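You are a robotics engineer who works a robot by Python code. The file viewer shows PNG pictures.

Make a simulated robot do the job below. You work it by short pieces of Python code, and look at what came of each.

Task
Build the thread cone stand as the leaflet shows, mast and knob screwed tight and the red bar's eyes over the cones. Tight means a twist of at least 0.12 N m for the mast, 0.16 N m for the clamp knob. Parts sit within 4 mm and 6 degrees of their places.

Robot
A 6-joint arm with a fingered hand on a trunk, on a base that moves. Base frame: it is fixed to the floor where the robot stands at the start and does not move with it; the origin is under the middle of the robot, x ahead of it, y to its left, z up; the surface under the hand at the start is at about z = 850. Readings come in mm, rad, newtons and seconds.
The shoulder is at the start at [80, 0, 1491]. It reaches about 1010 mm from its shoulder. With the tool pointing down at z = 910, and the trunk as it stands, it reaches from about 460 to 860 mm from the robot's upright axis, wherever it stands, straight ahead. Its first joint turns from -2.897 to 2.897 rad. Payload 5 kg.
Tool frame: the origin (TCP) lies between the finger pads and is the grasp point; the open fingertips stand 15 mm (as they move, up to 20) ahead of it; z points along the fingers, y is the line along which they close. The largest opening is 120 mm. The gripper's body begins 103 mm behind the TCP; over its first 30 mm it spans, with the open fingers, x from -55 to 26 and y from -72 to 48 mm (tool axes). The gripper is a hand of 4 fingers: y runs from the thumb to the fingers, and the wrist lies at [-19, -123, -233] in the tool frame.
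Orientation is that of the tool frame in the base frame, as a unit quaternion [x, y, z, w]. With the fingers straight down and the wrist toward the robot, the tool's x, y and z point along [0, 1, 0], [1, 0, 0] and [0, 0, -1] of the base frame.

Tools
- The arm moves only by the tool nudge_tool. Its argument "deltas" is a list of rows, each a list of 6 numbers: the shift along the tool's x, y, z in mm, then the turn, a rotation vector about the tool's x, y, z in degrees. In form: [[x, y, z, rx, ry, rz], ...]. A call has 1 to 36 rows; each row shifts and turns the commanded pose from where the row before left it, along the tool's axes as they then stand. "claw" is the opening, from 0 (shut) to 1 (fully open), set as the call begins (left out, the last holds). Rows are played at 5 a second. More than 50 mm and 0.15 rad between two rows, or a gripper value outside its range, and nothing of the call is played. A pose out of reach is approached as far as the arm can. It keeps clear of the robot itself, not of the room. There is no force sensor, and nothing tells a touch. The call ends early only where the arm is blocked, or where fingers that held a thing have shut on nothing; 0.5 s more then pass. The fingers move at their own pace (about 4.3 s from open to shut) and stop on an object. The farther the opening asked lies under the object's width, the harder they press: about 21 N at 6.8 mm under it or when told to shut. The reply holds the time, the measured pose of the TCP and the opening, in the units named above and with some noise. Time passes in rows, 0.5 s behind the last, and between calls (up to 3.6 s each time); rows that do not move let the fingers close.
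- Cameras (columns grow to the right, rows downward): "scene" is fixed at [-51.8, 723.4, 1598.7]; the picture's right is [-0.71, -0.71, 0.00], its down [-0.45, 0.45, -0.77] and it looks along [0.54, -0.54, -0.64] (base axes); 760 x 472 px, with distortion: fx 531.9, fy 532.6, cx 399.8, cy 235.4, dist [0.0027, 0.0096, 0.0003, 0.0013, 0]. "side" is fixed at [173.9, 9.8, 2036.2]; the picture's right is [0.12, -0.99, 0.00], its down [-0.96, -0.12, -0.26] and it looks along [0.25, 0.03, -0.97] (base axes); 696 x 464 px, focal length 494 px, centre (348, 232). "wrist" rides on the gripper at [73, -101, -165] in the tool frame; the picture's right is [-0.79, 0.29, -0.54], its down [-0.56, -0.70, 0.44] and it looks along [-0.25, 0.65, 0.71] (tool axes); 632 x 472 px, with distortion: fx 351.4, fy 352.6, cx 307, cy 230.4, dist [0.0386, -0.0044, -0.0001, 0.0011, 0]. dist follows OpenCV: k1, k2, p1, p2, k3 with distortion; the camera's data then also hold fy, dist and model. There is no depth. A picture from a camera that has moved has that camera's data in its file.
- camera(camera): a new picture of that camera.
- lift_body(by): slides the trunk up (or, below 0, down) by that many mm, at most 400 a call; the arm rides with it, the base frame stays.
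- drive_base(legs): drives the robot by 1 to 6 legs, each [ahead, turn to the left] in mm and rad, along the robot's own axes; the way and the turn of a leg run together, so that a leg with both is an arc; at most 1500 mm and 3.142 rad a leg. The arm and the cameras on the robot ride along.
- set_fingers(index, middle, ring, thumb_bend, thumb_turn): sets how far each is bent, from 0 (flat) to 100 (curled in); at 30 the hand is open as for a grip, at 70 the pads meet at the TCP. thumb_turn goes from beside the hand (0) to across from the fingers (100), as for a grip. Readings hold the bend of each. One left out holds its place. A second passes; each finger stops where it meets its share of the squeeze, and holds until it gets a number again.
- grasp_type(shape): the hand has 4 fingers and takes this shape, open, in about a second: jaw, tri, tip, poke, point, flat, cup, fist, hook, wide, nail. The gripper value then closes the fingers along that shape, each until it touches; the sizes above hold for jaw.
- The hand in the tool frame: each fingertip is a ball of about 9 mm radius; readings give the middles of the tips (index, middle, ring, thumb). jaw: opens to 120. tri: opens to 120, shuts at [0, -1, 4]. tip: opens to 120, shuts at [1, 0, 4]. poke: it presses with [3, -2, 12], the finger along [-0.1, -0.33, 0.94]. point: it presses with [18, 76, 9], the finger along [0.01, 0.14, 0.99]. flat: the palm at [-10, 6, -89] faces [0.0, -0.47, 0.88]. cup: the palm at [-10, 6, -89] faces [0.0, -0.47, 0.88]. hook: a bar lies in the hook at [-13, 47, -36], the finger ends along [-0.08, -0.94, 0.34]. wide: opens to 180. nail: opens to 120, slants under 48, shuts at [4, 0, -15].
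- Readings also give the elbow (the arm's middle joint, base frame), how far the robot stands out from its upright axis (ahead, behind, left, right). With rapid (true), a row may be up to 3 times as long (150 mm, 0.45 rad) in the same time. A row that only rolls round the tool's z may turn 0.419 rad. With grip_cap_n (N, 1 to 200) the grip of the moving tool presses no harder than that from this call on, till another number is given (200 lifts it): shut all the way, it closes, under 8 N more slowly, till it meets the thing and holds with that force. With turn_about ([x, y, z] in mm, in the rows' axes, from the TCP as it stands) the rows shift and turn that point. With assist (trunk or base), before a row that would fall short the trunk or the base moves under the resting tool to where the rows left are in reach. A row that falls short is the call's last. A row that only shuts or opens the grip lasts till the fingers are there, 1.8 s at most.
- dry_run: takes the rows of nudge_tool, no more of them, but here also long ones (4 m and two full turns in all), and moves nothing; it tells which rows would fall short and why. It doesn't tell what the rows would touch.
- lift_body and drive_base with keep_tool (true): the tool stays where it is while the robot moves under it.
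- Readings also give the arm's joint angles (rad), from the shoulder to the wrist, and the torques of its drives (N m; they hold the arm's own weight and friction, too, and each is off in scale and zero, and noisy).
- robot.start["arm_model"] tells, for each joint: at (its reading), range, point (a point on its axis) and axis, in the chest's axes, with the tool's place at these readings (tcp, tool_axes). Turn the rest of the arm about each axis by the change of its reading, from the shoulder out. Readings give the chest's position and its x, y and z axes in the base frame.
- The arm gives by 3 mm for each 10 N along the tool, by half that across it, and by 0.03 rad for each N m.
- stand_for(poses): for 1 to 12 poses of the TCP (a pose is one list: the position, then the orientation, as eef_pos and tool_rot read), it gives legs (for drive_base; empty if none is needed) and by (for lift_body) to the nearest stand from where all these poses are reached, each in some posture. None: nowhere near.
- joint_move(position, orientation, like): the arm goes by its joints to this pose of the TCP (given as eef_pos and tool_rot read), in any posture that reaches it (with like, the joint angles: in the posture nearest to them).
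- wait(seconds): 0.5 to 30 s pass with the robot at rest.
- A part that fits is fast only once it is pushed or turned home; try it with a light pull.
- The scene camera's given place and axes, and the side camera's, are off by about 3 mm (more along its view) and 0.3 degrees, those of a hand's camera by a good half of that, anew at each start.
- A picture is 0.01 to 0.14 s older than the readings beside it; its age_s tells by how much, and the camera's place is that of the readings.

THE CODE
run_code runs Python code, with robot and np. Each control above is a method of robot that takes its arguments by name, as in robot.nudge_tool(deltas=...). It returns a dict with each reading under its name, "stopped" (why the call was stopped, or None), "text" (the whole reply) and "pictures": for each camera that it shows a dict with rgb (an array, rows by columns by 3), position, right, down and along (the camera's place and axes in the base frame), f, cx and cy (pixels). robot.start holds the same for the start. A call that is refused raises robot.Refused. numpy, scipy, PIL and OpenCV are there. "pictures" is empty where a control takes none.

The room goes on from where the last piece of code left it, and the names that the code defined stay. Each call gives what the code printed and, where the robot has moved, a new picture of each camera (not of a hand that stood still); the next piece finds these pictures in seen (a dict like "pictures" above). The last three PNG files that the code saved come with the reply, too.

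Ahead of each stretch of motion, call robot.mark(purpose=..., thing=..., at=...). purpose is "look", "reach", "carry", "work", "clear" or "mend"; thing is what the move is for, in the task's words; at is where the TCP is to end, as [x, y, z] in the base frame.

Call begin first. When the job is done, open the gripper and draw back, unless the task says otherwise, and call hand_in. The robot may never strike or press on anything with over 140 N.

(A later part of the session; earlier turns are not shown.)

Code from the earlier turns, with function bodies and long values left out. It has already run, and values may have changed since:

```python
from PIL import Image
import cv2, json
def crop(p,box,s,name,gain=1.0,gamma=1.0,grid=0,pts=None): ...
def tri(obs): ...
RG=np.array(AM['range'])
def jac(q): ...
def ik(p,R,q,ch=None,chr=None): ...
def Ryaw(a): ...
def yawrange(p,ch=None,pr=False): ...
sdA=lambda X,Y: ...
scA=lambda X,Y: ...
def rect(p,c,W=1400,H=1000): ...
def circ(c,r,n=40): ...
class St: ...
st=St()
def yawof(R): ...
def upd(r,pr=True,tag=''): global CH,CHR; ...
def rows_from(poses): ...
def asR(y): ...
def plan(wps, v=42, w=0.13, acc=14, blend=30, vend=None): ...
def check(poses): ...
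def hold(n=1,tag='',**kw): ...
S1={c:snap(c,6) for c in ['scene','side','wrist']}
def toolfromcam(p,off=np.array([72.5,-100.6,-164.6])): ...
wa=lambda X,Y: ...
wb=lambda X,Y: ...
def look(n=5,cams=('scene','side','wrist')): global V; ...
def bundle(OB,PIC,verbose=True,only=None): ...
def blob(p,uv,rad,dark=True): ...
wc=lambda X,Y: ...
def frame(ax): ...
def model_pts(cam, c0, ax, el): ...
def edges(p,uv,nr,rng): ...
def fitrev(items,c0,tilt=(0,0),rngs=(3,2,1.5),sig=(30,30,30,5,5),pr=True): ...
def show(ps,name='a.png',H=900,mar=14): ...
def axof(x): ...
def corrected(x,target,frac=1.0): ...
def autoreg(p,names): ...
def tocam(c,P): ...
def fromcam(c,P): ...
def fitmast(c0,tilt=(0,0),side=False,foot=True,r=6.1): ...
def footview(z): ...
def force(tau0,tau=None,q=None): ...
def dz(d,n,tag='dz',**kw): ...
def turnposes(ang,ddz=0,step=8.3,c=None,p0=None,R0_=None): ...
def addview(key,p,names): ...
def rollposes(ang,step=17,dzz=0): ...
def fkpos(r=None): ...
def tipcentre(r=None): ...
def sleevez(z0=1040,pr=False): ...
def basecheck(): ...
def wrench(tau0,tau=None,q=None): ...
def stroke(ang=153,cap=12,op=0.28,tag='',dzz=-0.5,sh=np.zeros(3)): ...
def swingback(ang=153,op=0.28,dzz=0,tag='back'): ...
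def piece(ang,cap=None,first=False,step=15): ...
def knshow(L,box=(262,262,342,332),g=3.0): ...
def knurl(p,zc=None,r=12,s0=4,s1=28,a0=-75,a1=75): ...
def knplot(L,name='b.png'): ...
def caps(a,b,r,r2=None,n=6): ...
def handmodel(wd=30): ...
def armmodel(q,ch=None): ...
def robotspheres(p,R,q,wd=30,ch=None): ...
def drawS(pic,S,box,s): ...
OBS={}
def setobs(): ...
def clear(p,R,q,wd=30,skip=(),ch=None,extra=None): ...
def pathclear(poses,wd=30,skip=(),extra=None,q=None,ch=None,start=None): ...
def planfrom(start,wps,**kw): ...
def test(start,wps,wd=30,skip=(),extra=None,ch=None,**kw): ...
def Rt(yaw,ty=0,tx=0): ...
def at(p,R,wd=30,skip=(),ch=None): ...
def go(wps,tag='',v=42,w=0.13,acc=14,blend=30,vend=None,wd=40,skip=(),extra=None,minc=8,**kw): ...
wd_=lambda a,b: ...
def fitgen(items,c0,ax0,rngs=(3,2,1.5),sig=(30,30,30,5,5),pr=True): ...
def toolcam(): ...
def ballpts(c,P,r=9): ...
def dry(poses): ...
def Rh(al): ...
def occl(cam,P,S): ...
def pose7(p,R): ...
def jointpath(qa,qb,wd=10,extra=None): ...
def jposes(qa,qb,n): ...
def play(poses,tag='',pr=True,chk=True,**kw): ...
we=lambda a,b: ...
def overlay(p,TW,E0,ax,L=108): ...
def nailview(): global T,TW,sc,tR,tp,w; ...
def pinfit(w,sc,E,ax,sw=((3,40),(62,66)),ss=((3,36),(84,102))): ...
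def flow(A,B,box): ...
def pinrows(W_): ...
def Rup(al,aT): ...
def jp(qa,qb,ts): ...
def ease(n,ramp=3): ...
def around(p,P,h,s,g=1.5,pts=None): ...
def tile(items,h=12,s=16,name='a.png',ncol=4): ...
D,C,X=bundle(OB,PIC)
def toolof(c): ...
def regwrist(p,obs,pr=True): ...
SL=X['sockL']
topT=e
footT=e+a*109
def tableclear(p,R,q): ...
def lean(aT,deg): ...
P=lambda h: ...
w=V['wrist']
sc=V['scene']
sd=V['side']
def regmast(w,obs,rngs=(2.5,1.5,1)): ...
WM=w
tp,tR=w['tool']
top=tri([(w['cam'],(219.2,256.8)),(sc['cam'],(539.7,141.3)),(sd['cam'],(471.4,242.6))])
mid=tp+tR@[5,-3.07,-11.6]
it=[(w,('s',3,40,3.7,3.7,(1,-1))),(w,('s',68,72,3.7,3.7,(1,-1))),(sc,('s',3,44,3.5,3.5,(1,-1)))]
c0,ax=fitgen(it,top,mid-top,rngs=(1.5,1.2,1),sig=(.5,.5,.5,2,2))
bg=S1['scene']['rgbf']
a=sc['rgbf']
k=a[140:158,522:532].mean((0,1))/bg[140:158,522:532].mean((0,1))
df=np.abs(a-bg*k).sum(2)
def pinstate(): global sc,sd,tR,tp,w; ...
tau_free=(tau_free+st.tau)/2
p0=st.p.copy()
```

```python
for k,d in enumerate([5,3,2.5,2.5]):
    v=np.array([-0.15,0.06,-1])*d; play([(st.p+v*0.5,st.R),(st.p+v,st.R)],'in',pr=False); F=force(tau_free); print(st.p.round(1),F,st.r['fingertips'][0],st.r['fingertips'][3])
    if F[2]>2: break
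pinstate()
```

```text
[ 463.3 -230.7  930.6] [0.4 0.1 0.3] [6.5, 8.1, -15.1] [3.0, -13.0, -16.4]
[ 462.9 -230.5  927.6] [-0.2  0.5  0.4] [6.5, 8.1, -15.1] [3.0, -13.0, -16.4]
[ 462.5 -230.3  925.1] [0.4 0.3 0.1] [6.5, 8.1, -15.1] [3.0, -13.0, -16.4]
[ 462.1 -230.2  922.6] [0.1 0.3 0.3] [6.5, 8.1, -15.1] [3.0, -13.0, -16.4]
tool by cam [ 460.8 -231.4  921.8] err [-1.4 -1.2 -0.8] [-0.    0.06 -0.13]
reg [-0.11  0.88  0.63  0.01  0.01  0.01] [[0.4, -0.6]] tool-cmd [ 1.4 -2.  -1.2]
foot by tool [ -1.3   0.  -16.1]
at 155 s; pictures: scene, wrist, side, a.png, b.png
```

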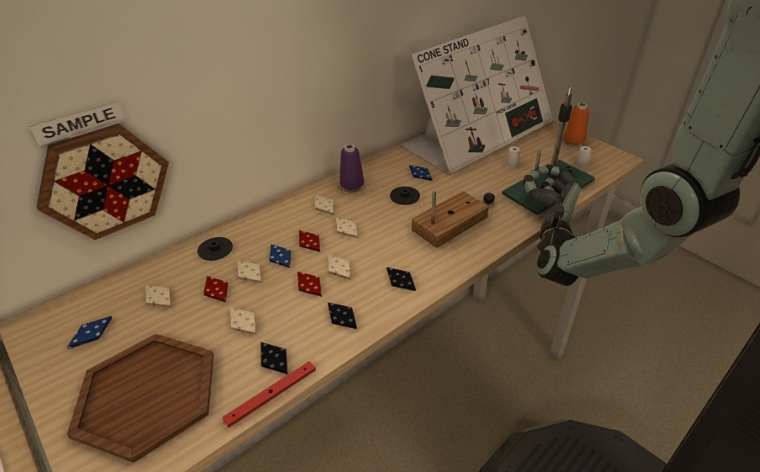

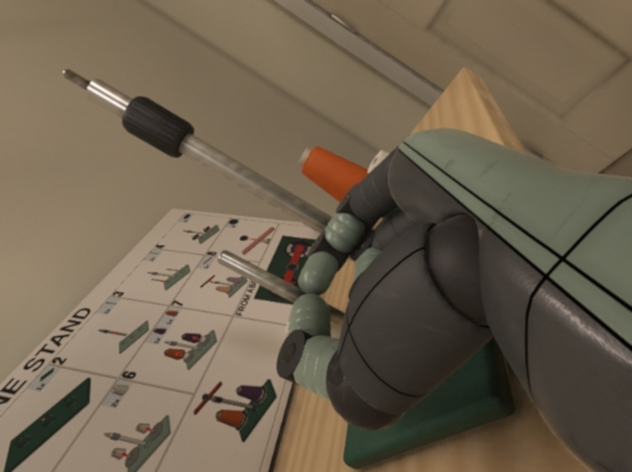

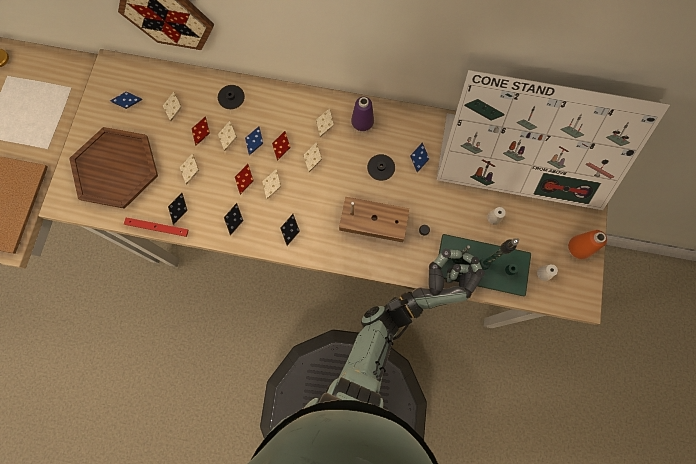

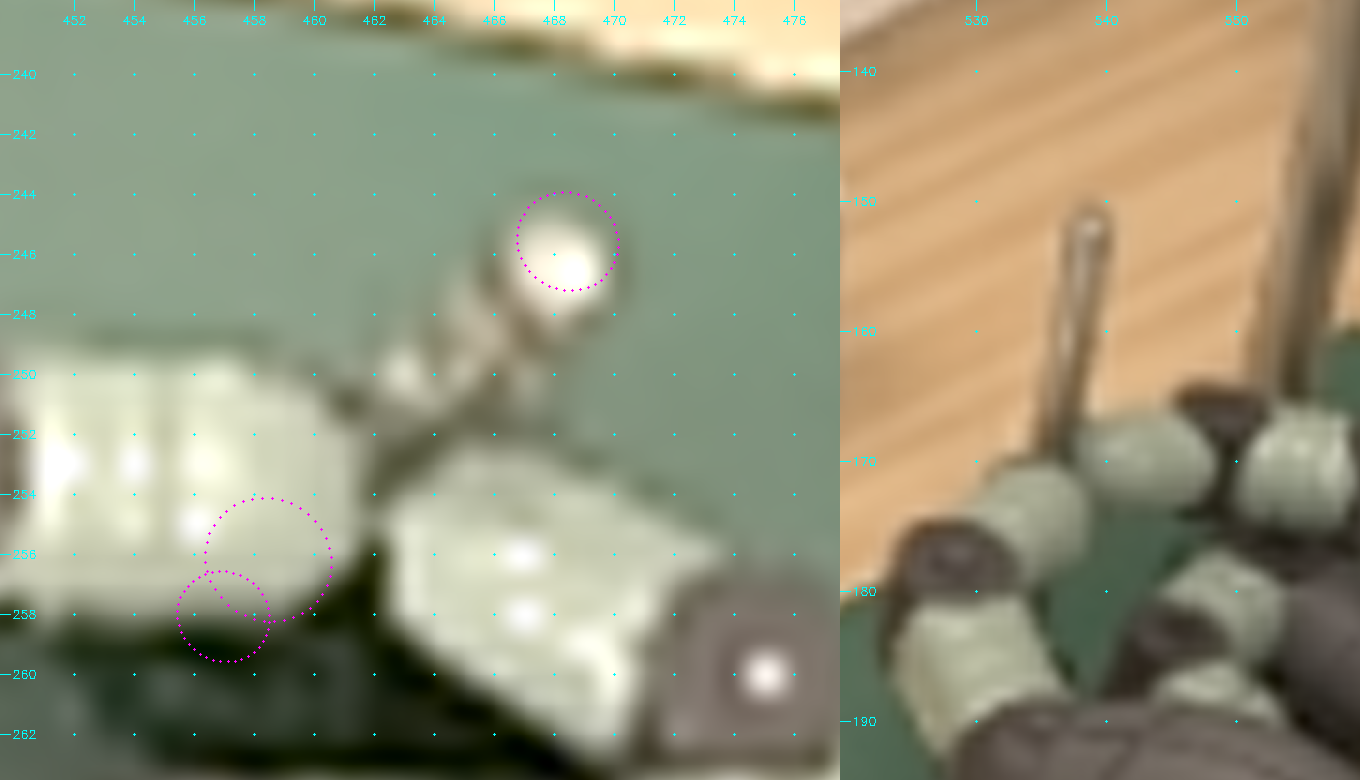

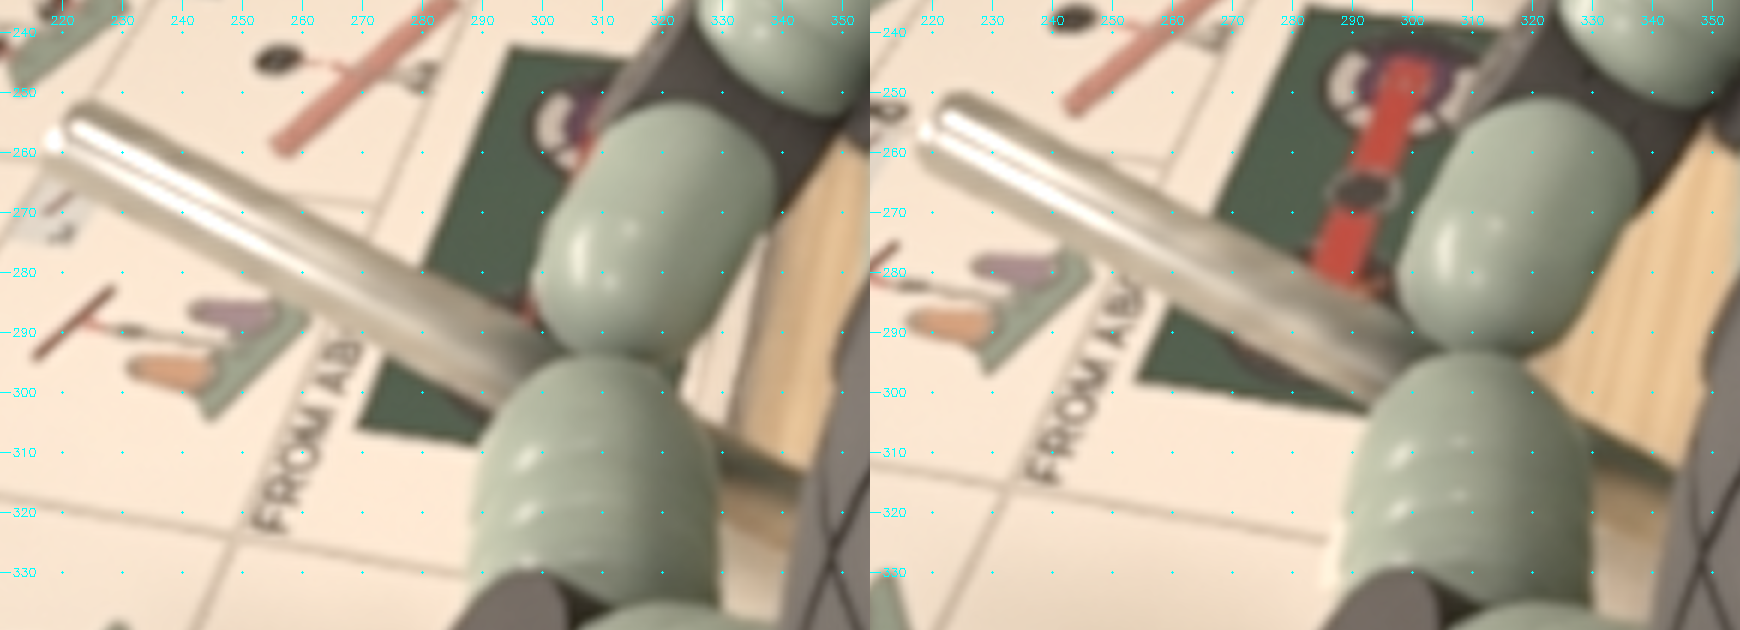

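```python
print(OBS)
print(st.p, st.R, st.q)
print(st.r['text'])
look(2)
from PIL import Image
for c in ['scene','side','wrist']:
    Image.fromarray(np.clip(V[c]['rgb'],0,255).astype('uint8')).resize((V[c]['rgb'].shape[1]*2,V[c]['rgb'].shape[0]*2),Image.LANCZOS).save(c+'_now.png')
```

```text
{'mast': [(np.float64(444.50078022724824), np.float64(-290.08749913305695), 885, 1096, 7), (np.float64(444.50078022724824), np.float64(-290.08749913305695), 1035, 1070, 12), (np.float64(444.50078022724824), np.float64(-290.08749913305695), 1096, 1113, 4)], 'orange': [(np.float64(515.1718894785682), np.float64(-521.5196046226783), 855, 910, 29), (np.float64(515.1718894785682), np.float64(-521.5196046226783), 910, 966, 24)], 'purple': [(np.float64(786.0718352951036), np.float64(43.12096580764939), 855, 910, 29), (np.float64(786.0718352951036), np.float64(43.12096580764939), 910, 966, 24)], 'holdA': [(np.float64(568.9261612626431), np.float64(-313.69922892981145), 855, 899, 18)], 'holdB': [(np.float64(442.4140169098152), np.float64(-441.0766722771823), 855, 899, 18)], 'pinL': [(np.float64(526.148804259702), np.float64(39.70603244128326), 855, 966, 4)], 'block': [(np.float64(487.92583535943925), np.float64(-83.3482240993088), 855, 884.5, 14), (np.float64(507.85552328294517), np.float64(-84.70621432287226), 855, 884.5, 14), (np.float64(527.7852112064511), np.float64(-86.06420454643575), 855, 884.5, 14), (np.float64(547.714899129957), np.float64(-87.42219476999921), 855, 884.5, 14), (np.float64(489.2838255830028), np.float64(-63.41853617580286), 855, 884.5, 14), (np.float64(509.2135135065087), np.float64(-64.77652639936633), 855, 884.5, 14), (np.float64(529.1432014300146), np.float64(-66.13451662292982), 855, 884.5, 14), (np.float64(549.0728893535205), np.float64(-67.49250684649328), 855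, 884.5, 14), (np.float64(490.6418158065662), np.float64(-43.488848252296954), 855, 884.5, 14), (np.float64(510.57150373007215), np.float64(-44.84683847586043), 855, 884.5, 14), (np.float64(530.5011916535781), np.float64(-46.204828699423906), 855, 884.5, 14), (np.float64(550.4308795770839), np.float64(-47.56281892298738), 855, 884.5, 14), (np.float64(491.99980603012966), np.float64(-23.559160328791034), 855, 884.5, 14), (np.float64(511.9294939536356), np.float64(-24.91715055235451), 855, 884.5, 14), (np.float64(531.8591818771415), np.float64(-26.275140775917986), 855, 884.5, 14), (np.float64(551.7888698006474), np.float64(-27.633130999481462), 855, 884.5, 14), (np.float64(493.3577962536932), np.float64(-3.6294724052851173), 855, 884.5, 14), (np.float64(513.2874841771991), np.float64(-4.9874626288485935), 855, 884.5, 14), (np.float64(533.217172100705), np.float64(-6.34545285241207), 855, 884.5, 14), (np.float64(553.1468600242109), np.float64(-7.703443075975546), 855, 884.5, 14), (np.float64(494.71578647725664), np.float64(16.3002155182208), 855, 884.5, 14), (np.float64(514.6454744007625), np.float64(14.942225294657323), 855, 884.5, 14), (np.float64(534.5751623242685), np.float64(13.584235071093847), 855, 884.5, 14), (np.float64(554.5048502477744), np.float64(12.22624484753037), 855, 884.5, 14), (np.float64(496.0737767008201), np.float64(36.22990344172672), 855, 884.5, 14), (np.float64(516.0034646243259), np.float64(34.87191321816324), 855, 884.5, 14), (np.float64(535.9331525478319), np.float64(33.51392299459977), 855, 884.5, 14), (np.float64(555.8628404713378), np.float64(32.15593277103629), 855, 884.5, 14), (np.float64(497.4317669243836), np.float64(56.15959136523263), 855, 884.5, 14), (np.float64(517.3614548478895), np.float64(54.80160114166915), 855, 884.5, 14), (np.float64(537.2911427713955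), np.float64(53.443610918105676), 855, 884.5, 14), (np.float64(557.2208306949013), np.float64(52.0856206945422), 855, 884.5, 14)], 'knob': [(np.float64(511.78821142649235), np.float64(-141.11532369319525), 855, 871, 13)]}
[ 462.13580028 -230.18485955  922.59819323] [[-0.14935393 -0.24296331  0.95846869]
 [ 0.0515204  -0.96993648 -0.2378421 ]
 [ 0.98744066  0.01385804  0.1573814 ]] [ 0.284 -0.059  0.     0.744  0.677  1.15   1.243]
clock: 155.0
eef_pos: [461.0, -229.9, 920.9]
tool_rot: [0.646, -0.075, 0.753, 0.1]
gripper_width: 2.1
shape: nail
bend: [75.0, 100.0, 100.0, 49.0, 100.0]
fingertips: [[6.5, 8.1, -15.1], [-11.1, -4.6, -66.8], [-33.1, -5.6, -76.9], [3.0, -13.0, -16.4]]
joint angles: [0.284, -0.059, 0.0, 0.744, 0.677, 1.15, 1.243]
joint torques: [0.33, 6.09, -0.01, 6.72, -1.14, 1.51, -0.01]
elbow: [94.3, -4.2, 1153.2]
joints allow a turn about the tool's z of: [0.698, -0.175]
trunk travel left (down, up): [-840.0, 0.0]
robot x, y, heading: [0.3, -2.8, 0.004]
stands out: [466.0, 296.0, 338.0, 338.0]
chest position: [-1.1, -0.8, 1560.0]
chest axes: [[1.0, 0.0, -0.0001], [0.0, 1.0, 0.0], [0.0001, 0.0, 1.0]]
tool by cam [ 460.8 -231.4  921.8] err [-1.4 -1.2 -0.8] [-0.    0.06 -0.13]
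at 155 s; pictures: scene_now.png, side_now.png, wrist_now.png
```

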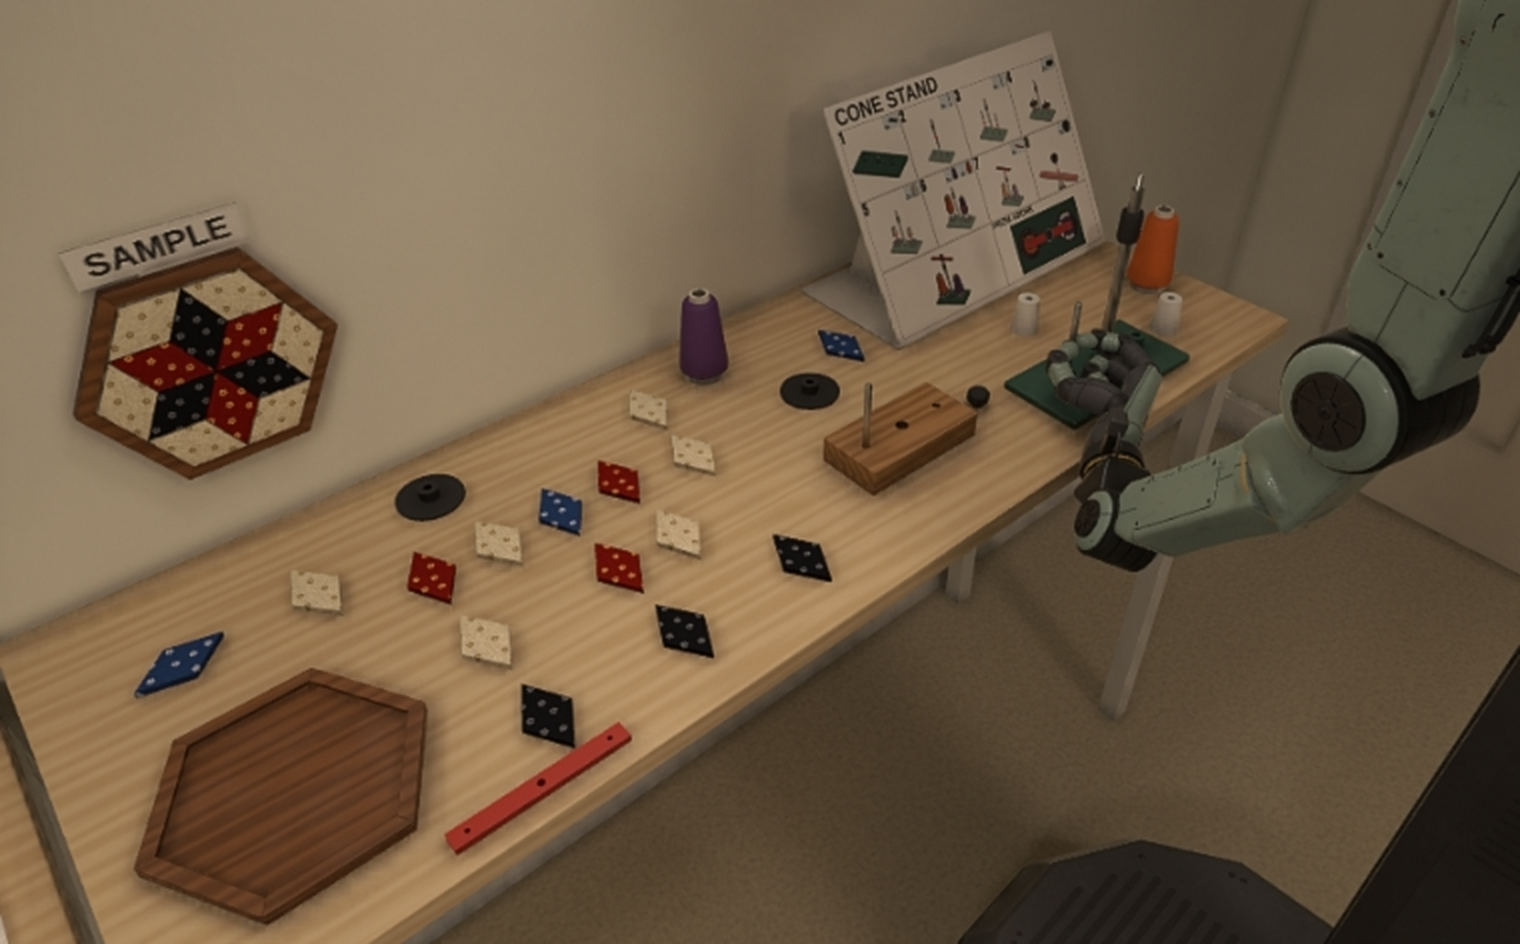

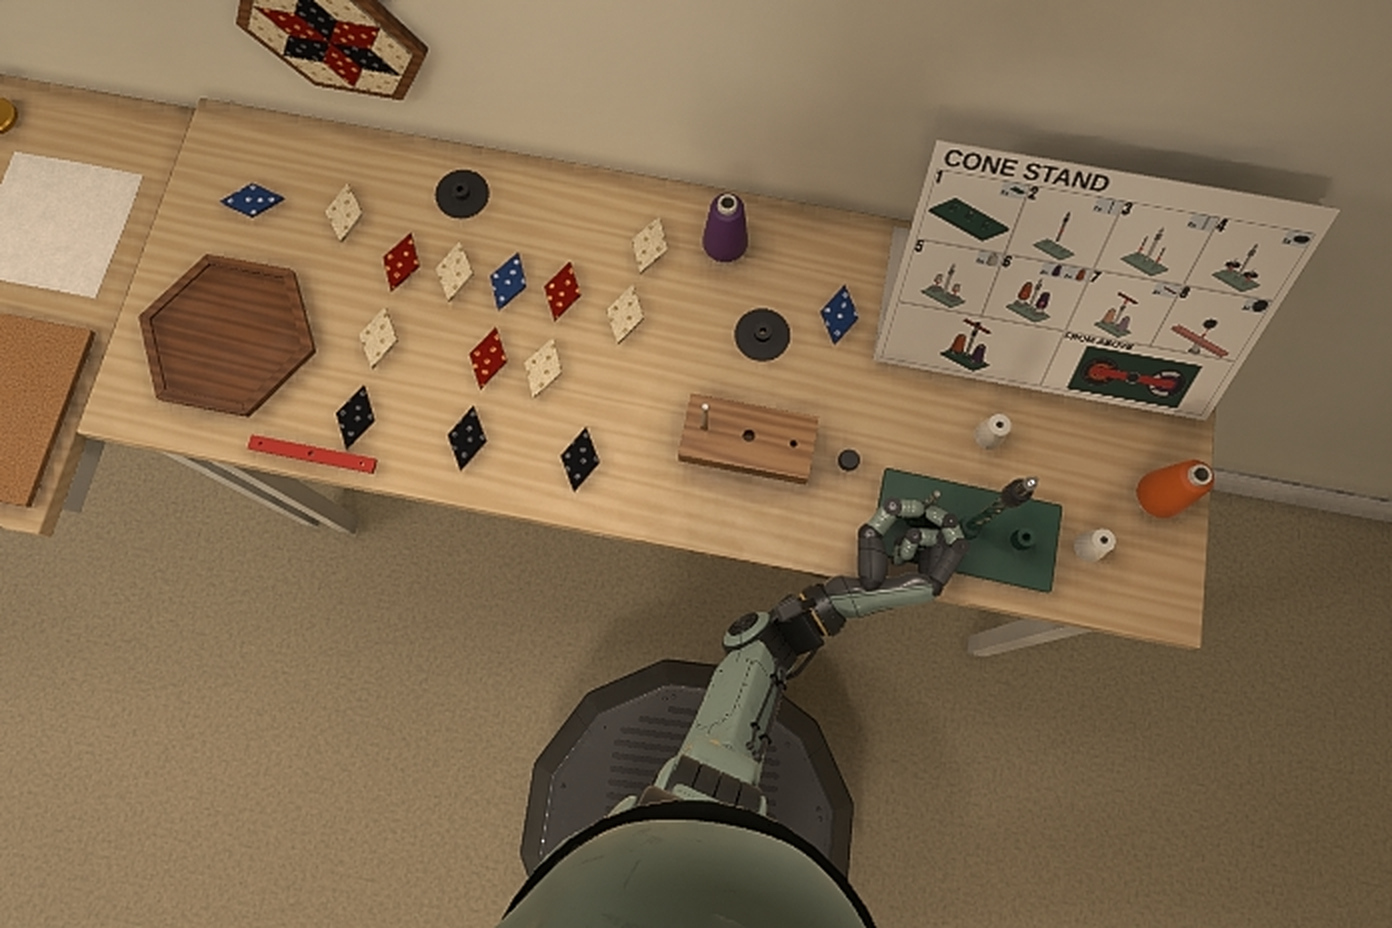

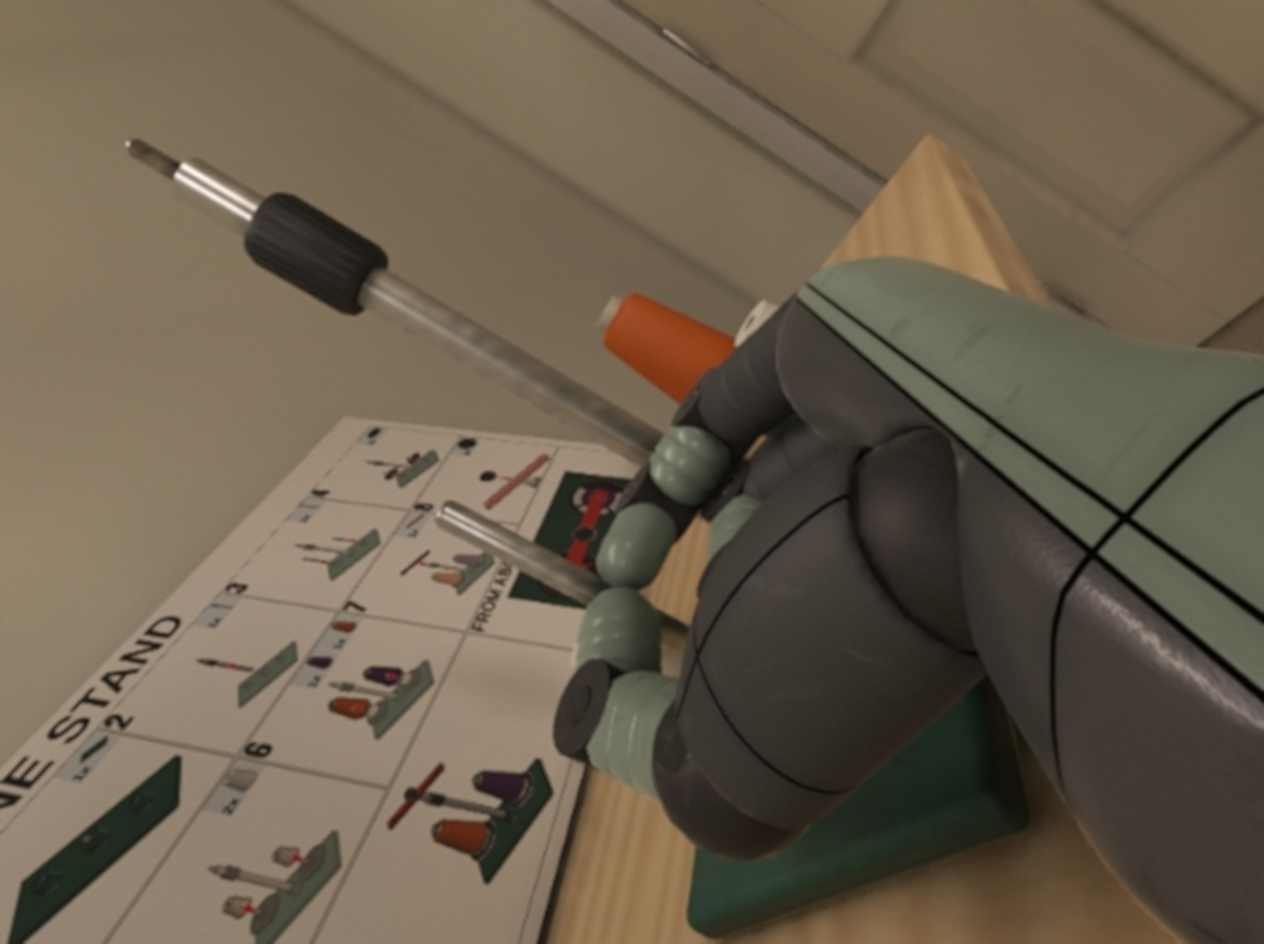

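```python
print(tableclear(st.p,st.R,st.q), force(tau_free))
pinstate(); Wa,Sa=V['wrist'],V['scene']
robot.mark(purpose='work',thing='first pin, pushed home in the left socket',at=(st.p+[0,0,-3]).round().tolist())
dz(-3,2); print(force(tau_free))
pinstate()
print('top',tp+tR@topT)
Image.fromarray(np.hstack([crop(p,(525,140,555,180),20,None,1.6,0.8,5) for p in(Sa,V['scene'])])).save('c.png')
```

```text
(0, [-36.0, -24.0, -123.0], 3) [0.1 0.3 0.3]
tool by cam [ 460.8 -231.4  921.8] err [-1.4 -1.2 -0.8] [-0.    0.06 -0.13]
reg [-0.11  0.88  0.62  0.01  0.01  0.01] [[0.4, -0.5]] tool-cmd [ 1.4 -2.  -1.2]
foot by tool [ -1.3   0.  -16.1]
dz t 155.9 stop: None | cmd [ 462.1 -230.2  919.6] yaw -104.1 err [-0.2 -0.9  0.1] rot [-0.16  0.32 -0.19] w 1.5 ch 1561.1
    tips [[6.5, 8.1, -15.1], [-11.1, -4.6, -66.8], [-33.1, -5.6, -76.9], [3.0, -13.0, -16.4]] bend [75.0, 100.0, 100.0, 48.0, 100.0] tau [0.55, 4.63, -0.34, 5.93, -0.32, 0.97, -0.12]
[0.9 1.7 3.1]
tool by cam [ 460.2 -230.9  918.9] err [-2.  -0.7 -0.7] [-0.06  0.28 -0.31]
reg [-0.26  0.47  0.61  0.01  0.01  0.01] [[0.2, -0.3]] tool-cmd [ 0.6 -1.7 -0.8]
foot by tool [ -2.3   0.3 -18.6]
top [ 454.47886418 -226.4343681   973.13418084]
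at 156 s; pictures: scene, wrist, side, a.png, b.png, c.png
```

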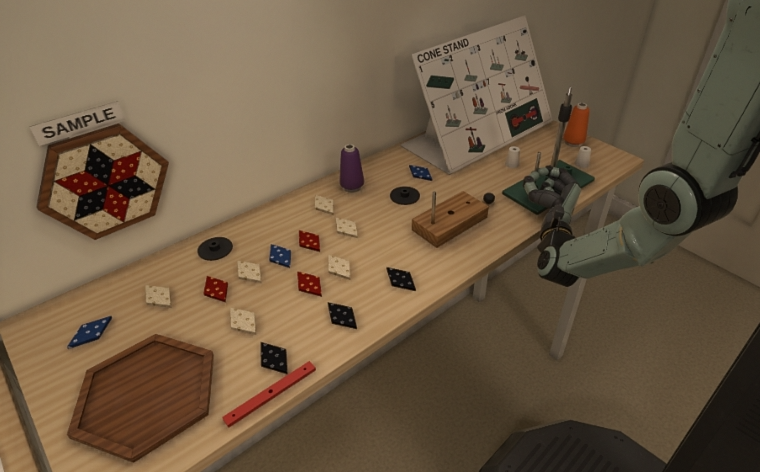

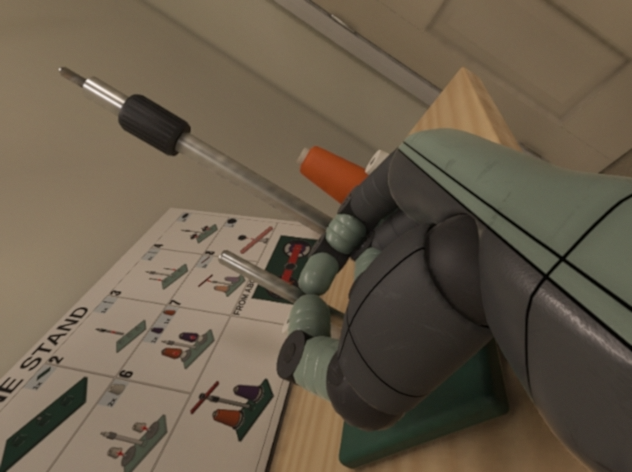

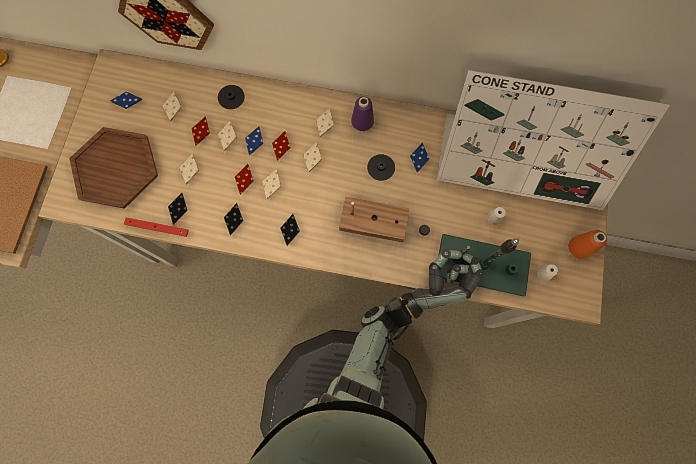

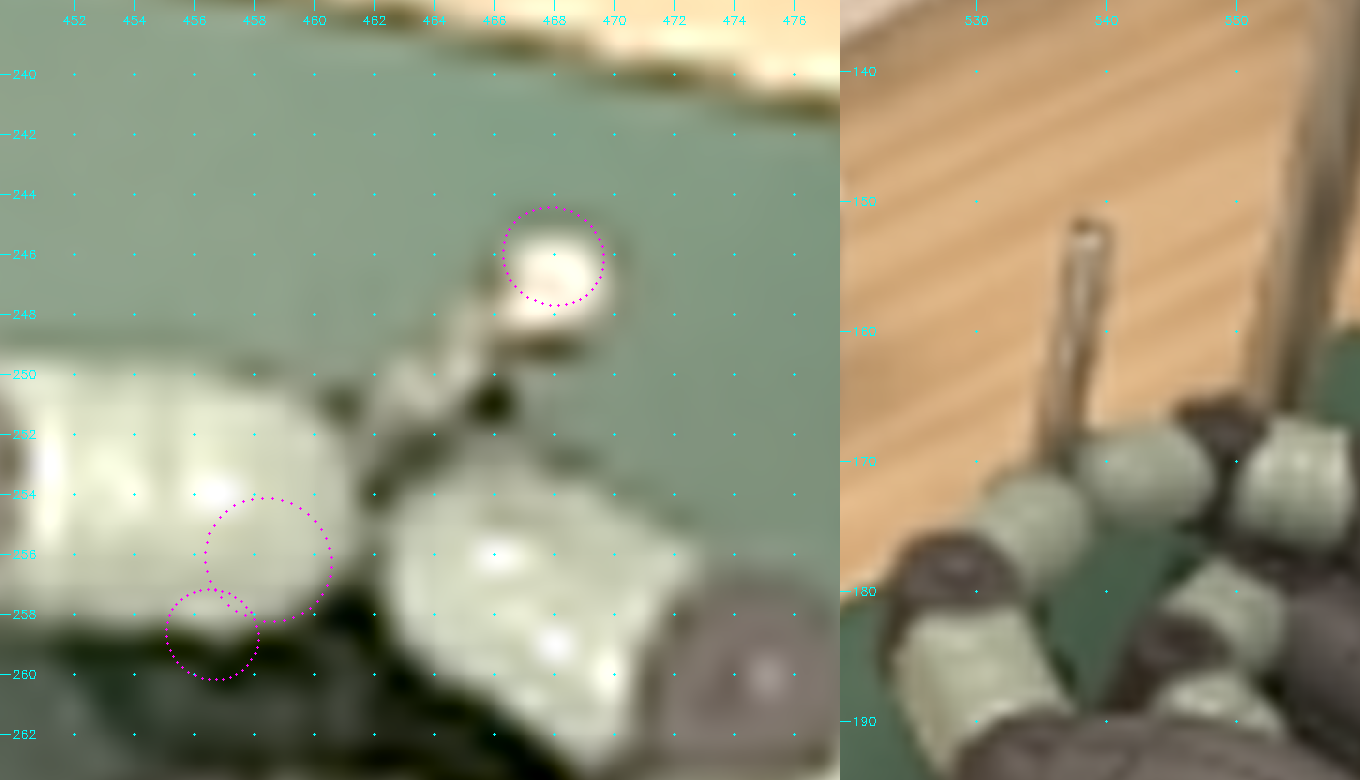

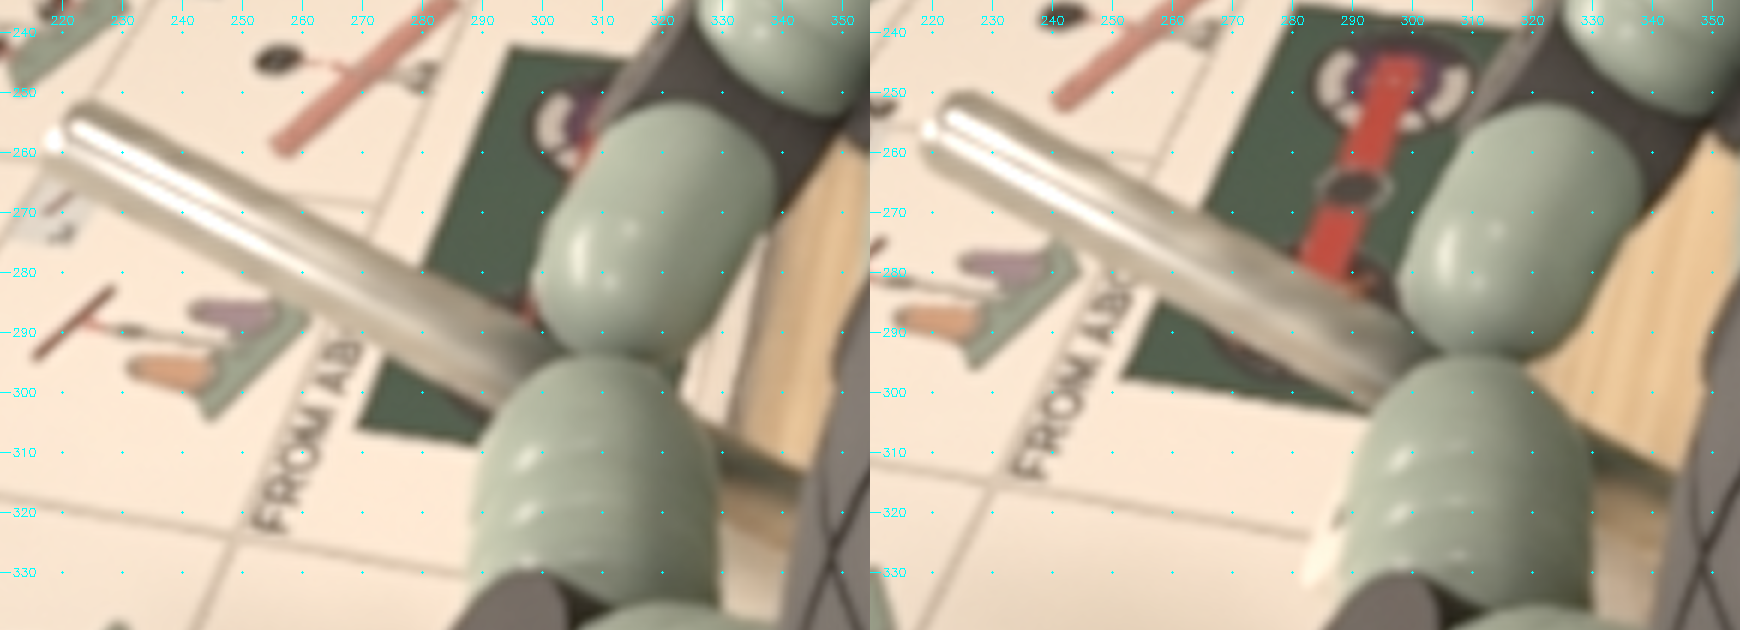

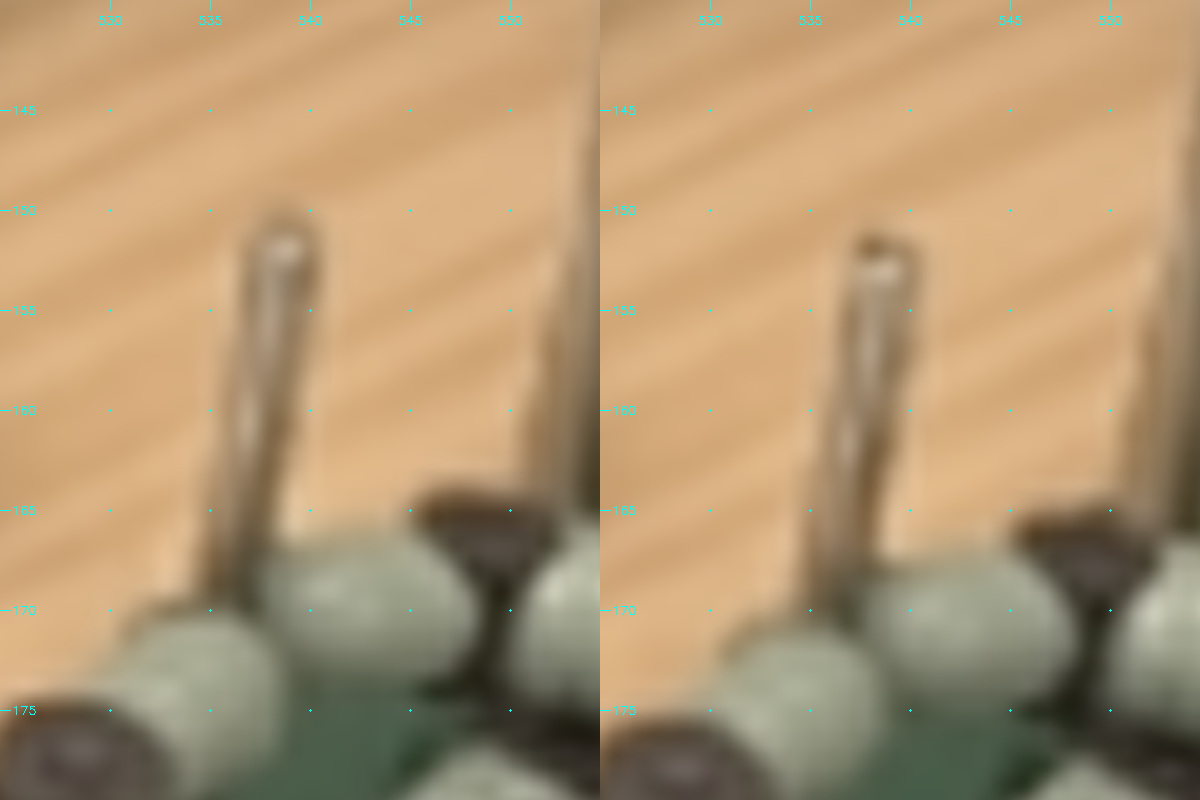

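```python
Wa,Sa,Da=V['wrist'],V['scene'],V['side']
robot.mark(purpose='clear',thing='first pin',at=st.p.round().tolist())
hold(1,'open',claw=0.14); print(force(tau_free))
pinstate()
Image.fromarray(np.hstack([crop(p,(525,140,555,180),20,None,1.6,0.8,5) for p in(Sa,V['scene'])])).save('c.png')
Image.fromarray(np.hstack([crop(p,(200,225,365,350),5,None,1.5,0.7,10) for p in(Wa,V['wrist'])])).save('b.png')
```

```text
open t 157.4 stop: None | cmd [ 462.1 -230.2  919.6] yaw -104.1 err [-2.1 -0.2 -1. ] rot [-0.14  0.39 -0.36] w 16.7 ch 1561.1
    tips [[3.8, 17.2, -14.0], [-11.0, -4.3, -57.1], [-33.1, -9.2, -63.7], [2.4, -18.2, -16.1]] bend [73.0, 93.0, 94.0, 48.0, 100.0] tau [0.75, 4.56, 0.06, 5.46, 0.0, 0.54, -0.04]
[0.2 3.  4.7]
tool by cam [ 459.9 -230.5  918.1] err [-2.2 -0.3 -1.5] [-0.09  0.52 -0.3 ]
reg [-0.24  0.35  0.7   0.01  0.01  0.01] [[0.3, -1.1]] tool-cmd [ 0.3 -1.4 -1.5]
foot by tool [ -2.8   0.5 -19.3]
at 157 s; pictures: scene, wrist, side, a.png, c.png, b.png
```

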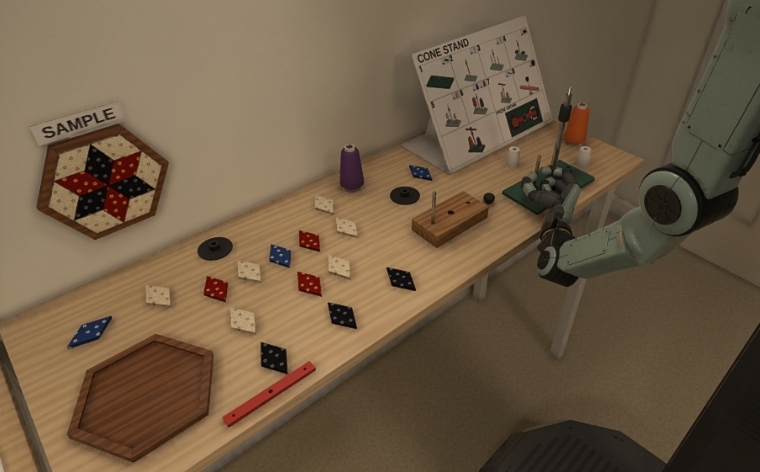

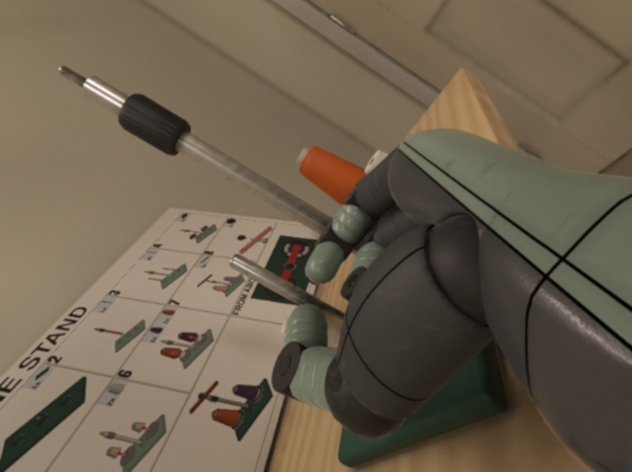

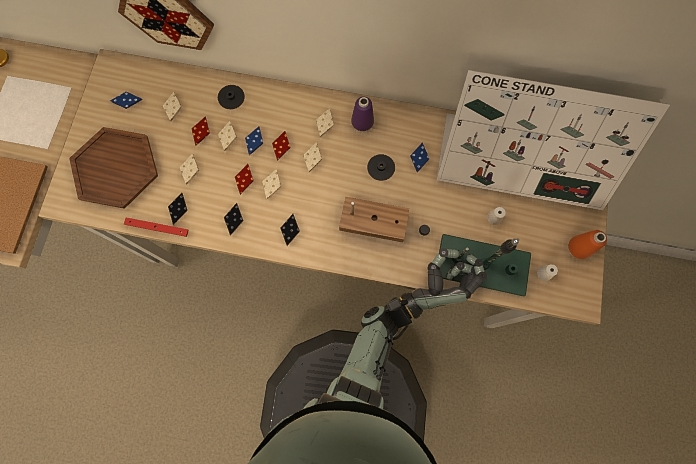

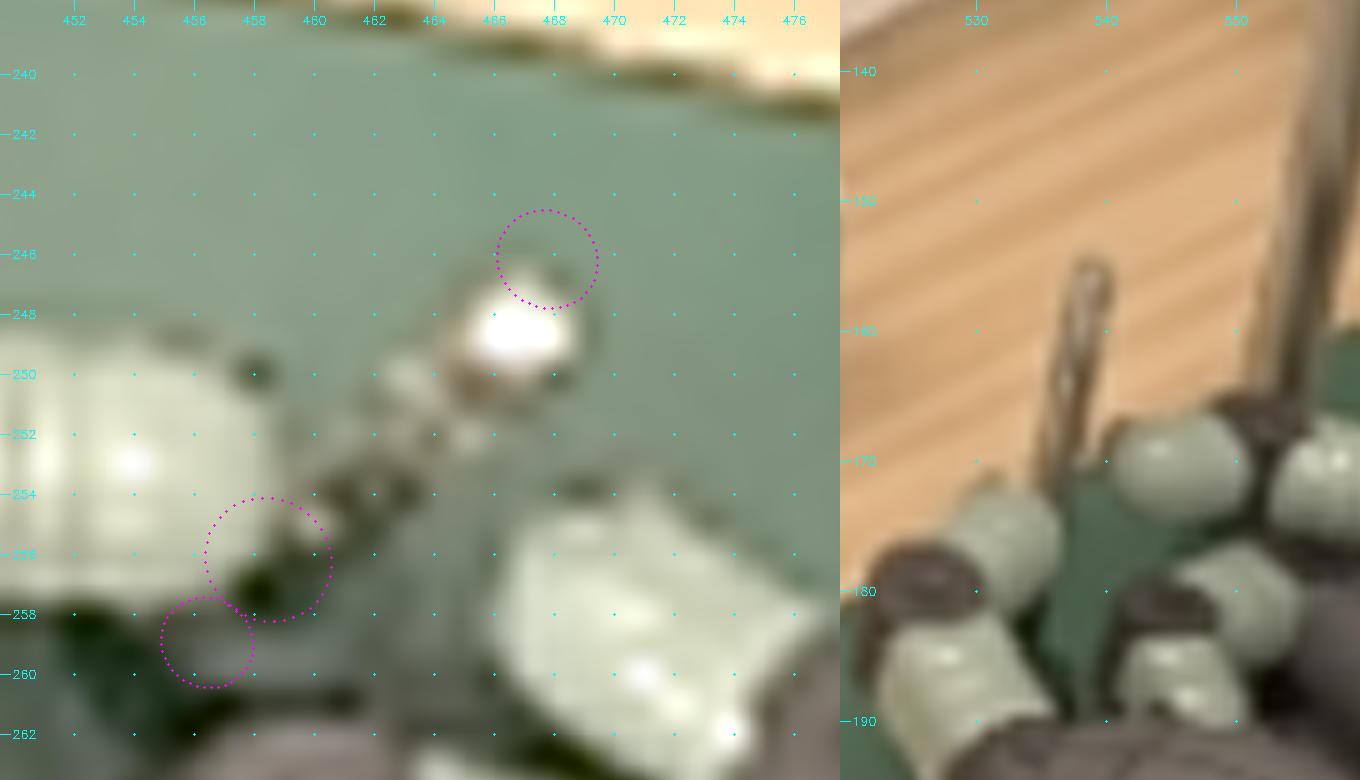

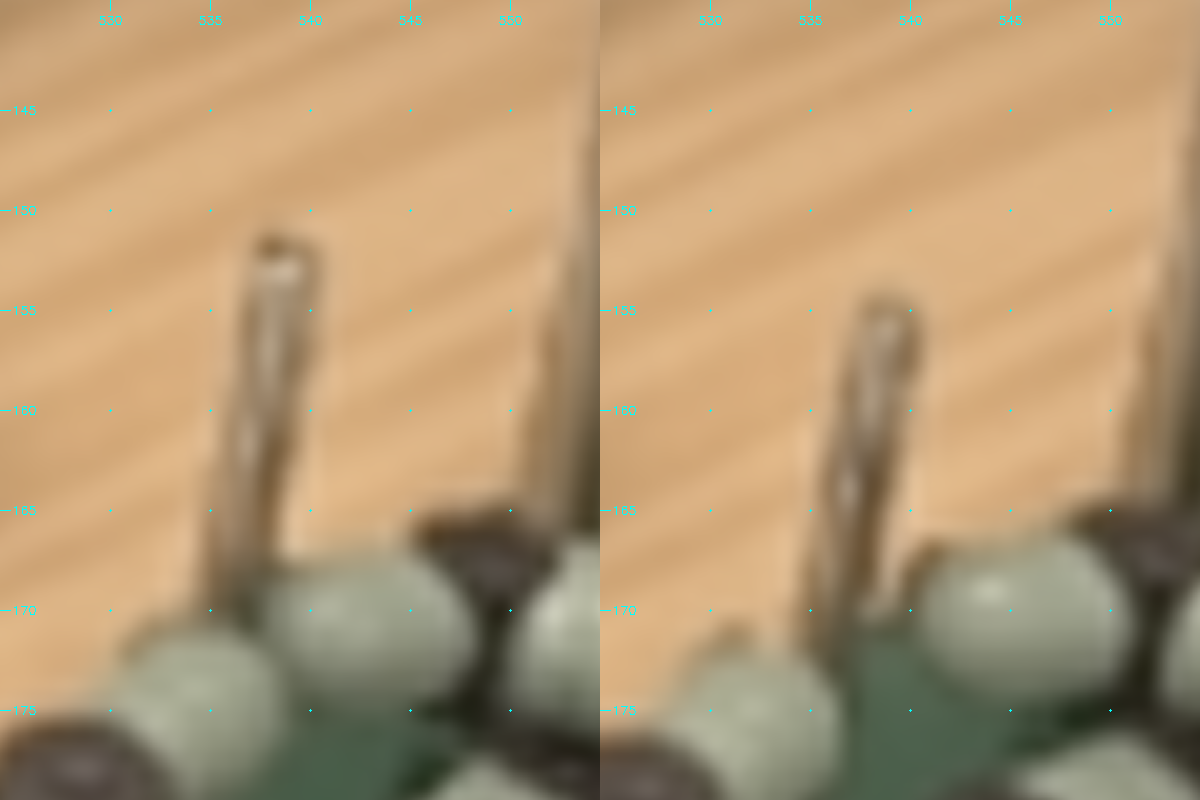

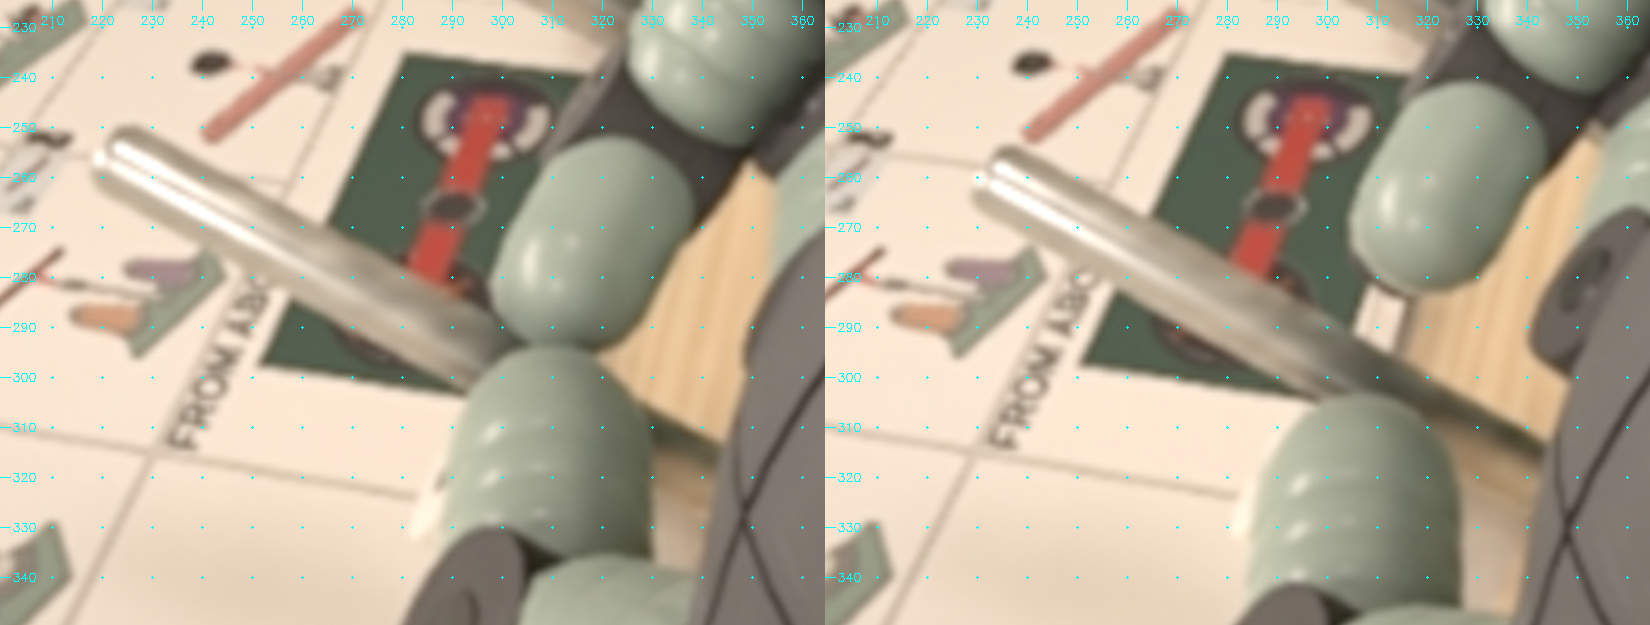

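```python
look(10); w,sc,sd=V['wrist'],V['scene'],V['side']; pinstate()
t3=tri([(sd['cam'],blob(sd,(466.8,248.4),1.6,False)),(sc['cam'],(538.9,155.6)),(w['cam'],(232.8,258.8))]); print('pin1 top',t3.round(1),(t3-SL).round(1))
# hand outline in tool y-z, at tool x=0, seen from above
yy,zz=np.meshgrid(np.arange(-140,100,0.25),np.arange(40,-200,-0.25))
Pw=tp+np.stack([0*yy,yy,zz],-1).reshape(-1,3)@tR.T
uv=sd['cam'].proj(Pw).reshape(yy.shape+(2,)).astype(np.float32)
im=np.ascontiguousarray((255*np.clip(cv2.remap(sd['rgbf'],uv[...,0],uv[...,1],cv2.INTER_CUBIC)*1.6/255,0,1)**0.75).astype('uint8'))
for y in range(-140,100,20):
    for z in range(-180,41,20): cv2.circle(im,((y+140)*4,(40-z)*4),2,(0,255,255),-1)
    cv2.putText(im,str(y),((y+140)*4,14),0,0.45,(0,0,255),1)
for z in range(-180,41,20): cv2.putText(im,str(z),(2,(40-z)*4),0,0.45,(0,0,255),1)
im2=im.copy()
for s_ in handmodel(17): cv2.circle(im2,(int((s_[1]+140)*4),int((40-s_[2])*4)),int(s_[3]*4),(255,255,0),1)
Image.fromarray(np.hstack([im,im2])).save('a.png')
print(RG)
```

```text
tool by cam [ 459.9 -230.5  918.1] err [-2.2 -0.3 -1.5] [-0.09  0.52 -0.3 ]
tool by cam [ 459.9 -230.5  918.1] err [-2.2 -0.3 -1.5] [-0.09  0.52 -0.3 ]
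reg [-0.24  0.36  0.71  0.01  0.01  0.01] [[0.3, -1.1]] tool-cmd [ 0.3 -1.4 -1.5]
foot by tool [ -2.8   0.5 -19.3]
pin1 top [ 450.6 -226.1  965.6] [-0.1 -0.7 82.7]
[[-2.86234  2.86234]
 [-1.15192  2.16421]
 [ 0.       0.     ]
 [ 0.03491  2.56563]
 [-2.86234  2.86234]
 [-2.00713  2.00713]
 [-3.00197  3.00197]]
at 157 s; pictures: b.png, a.png
```

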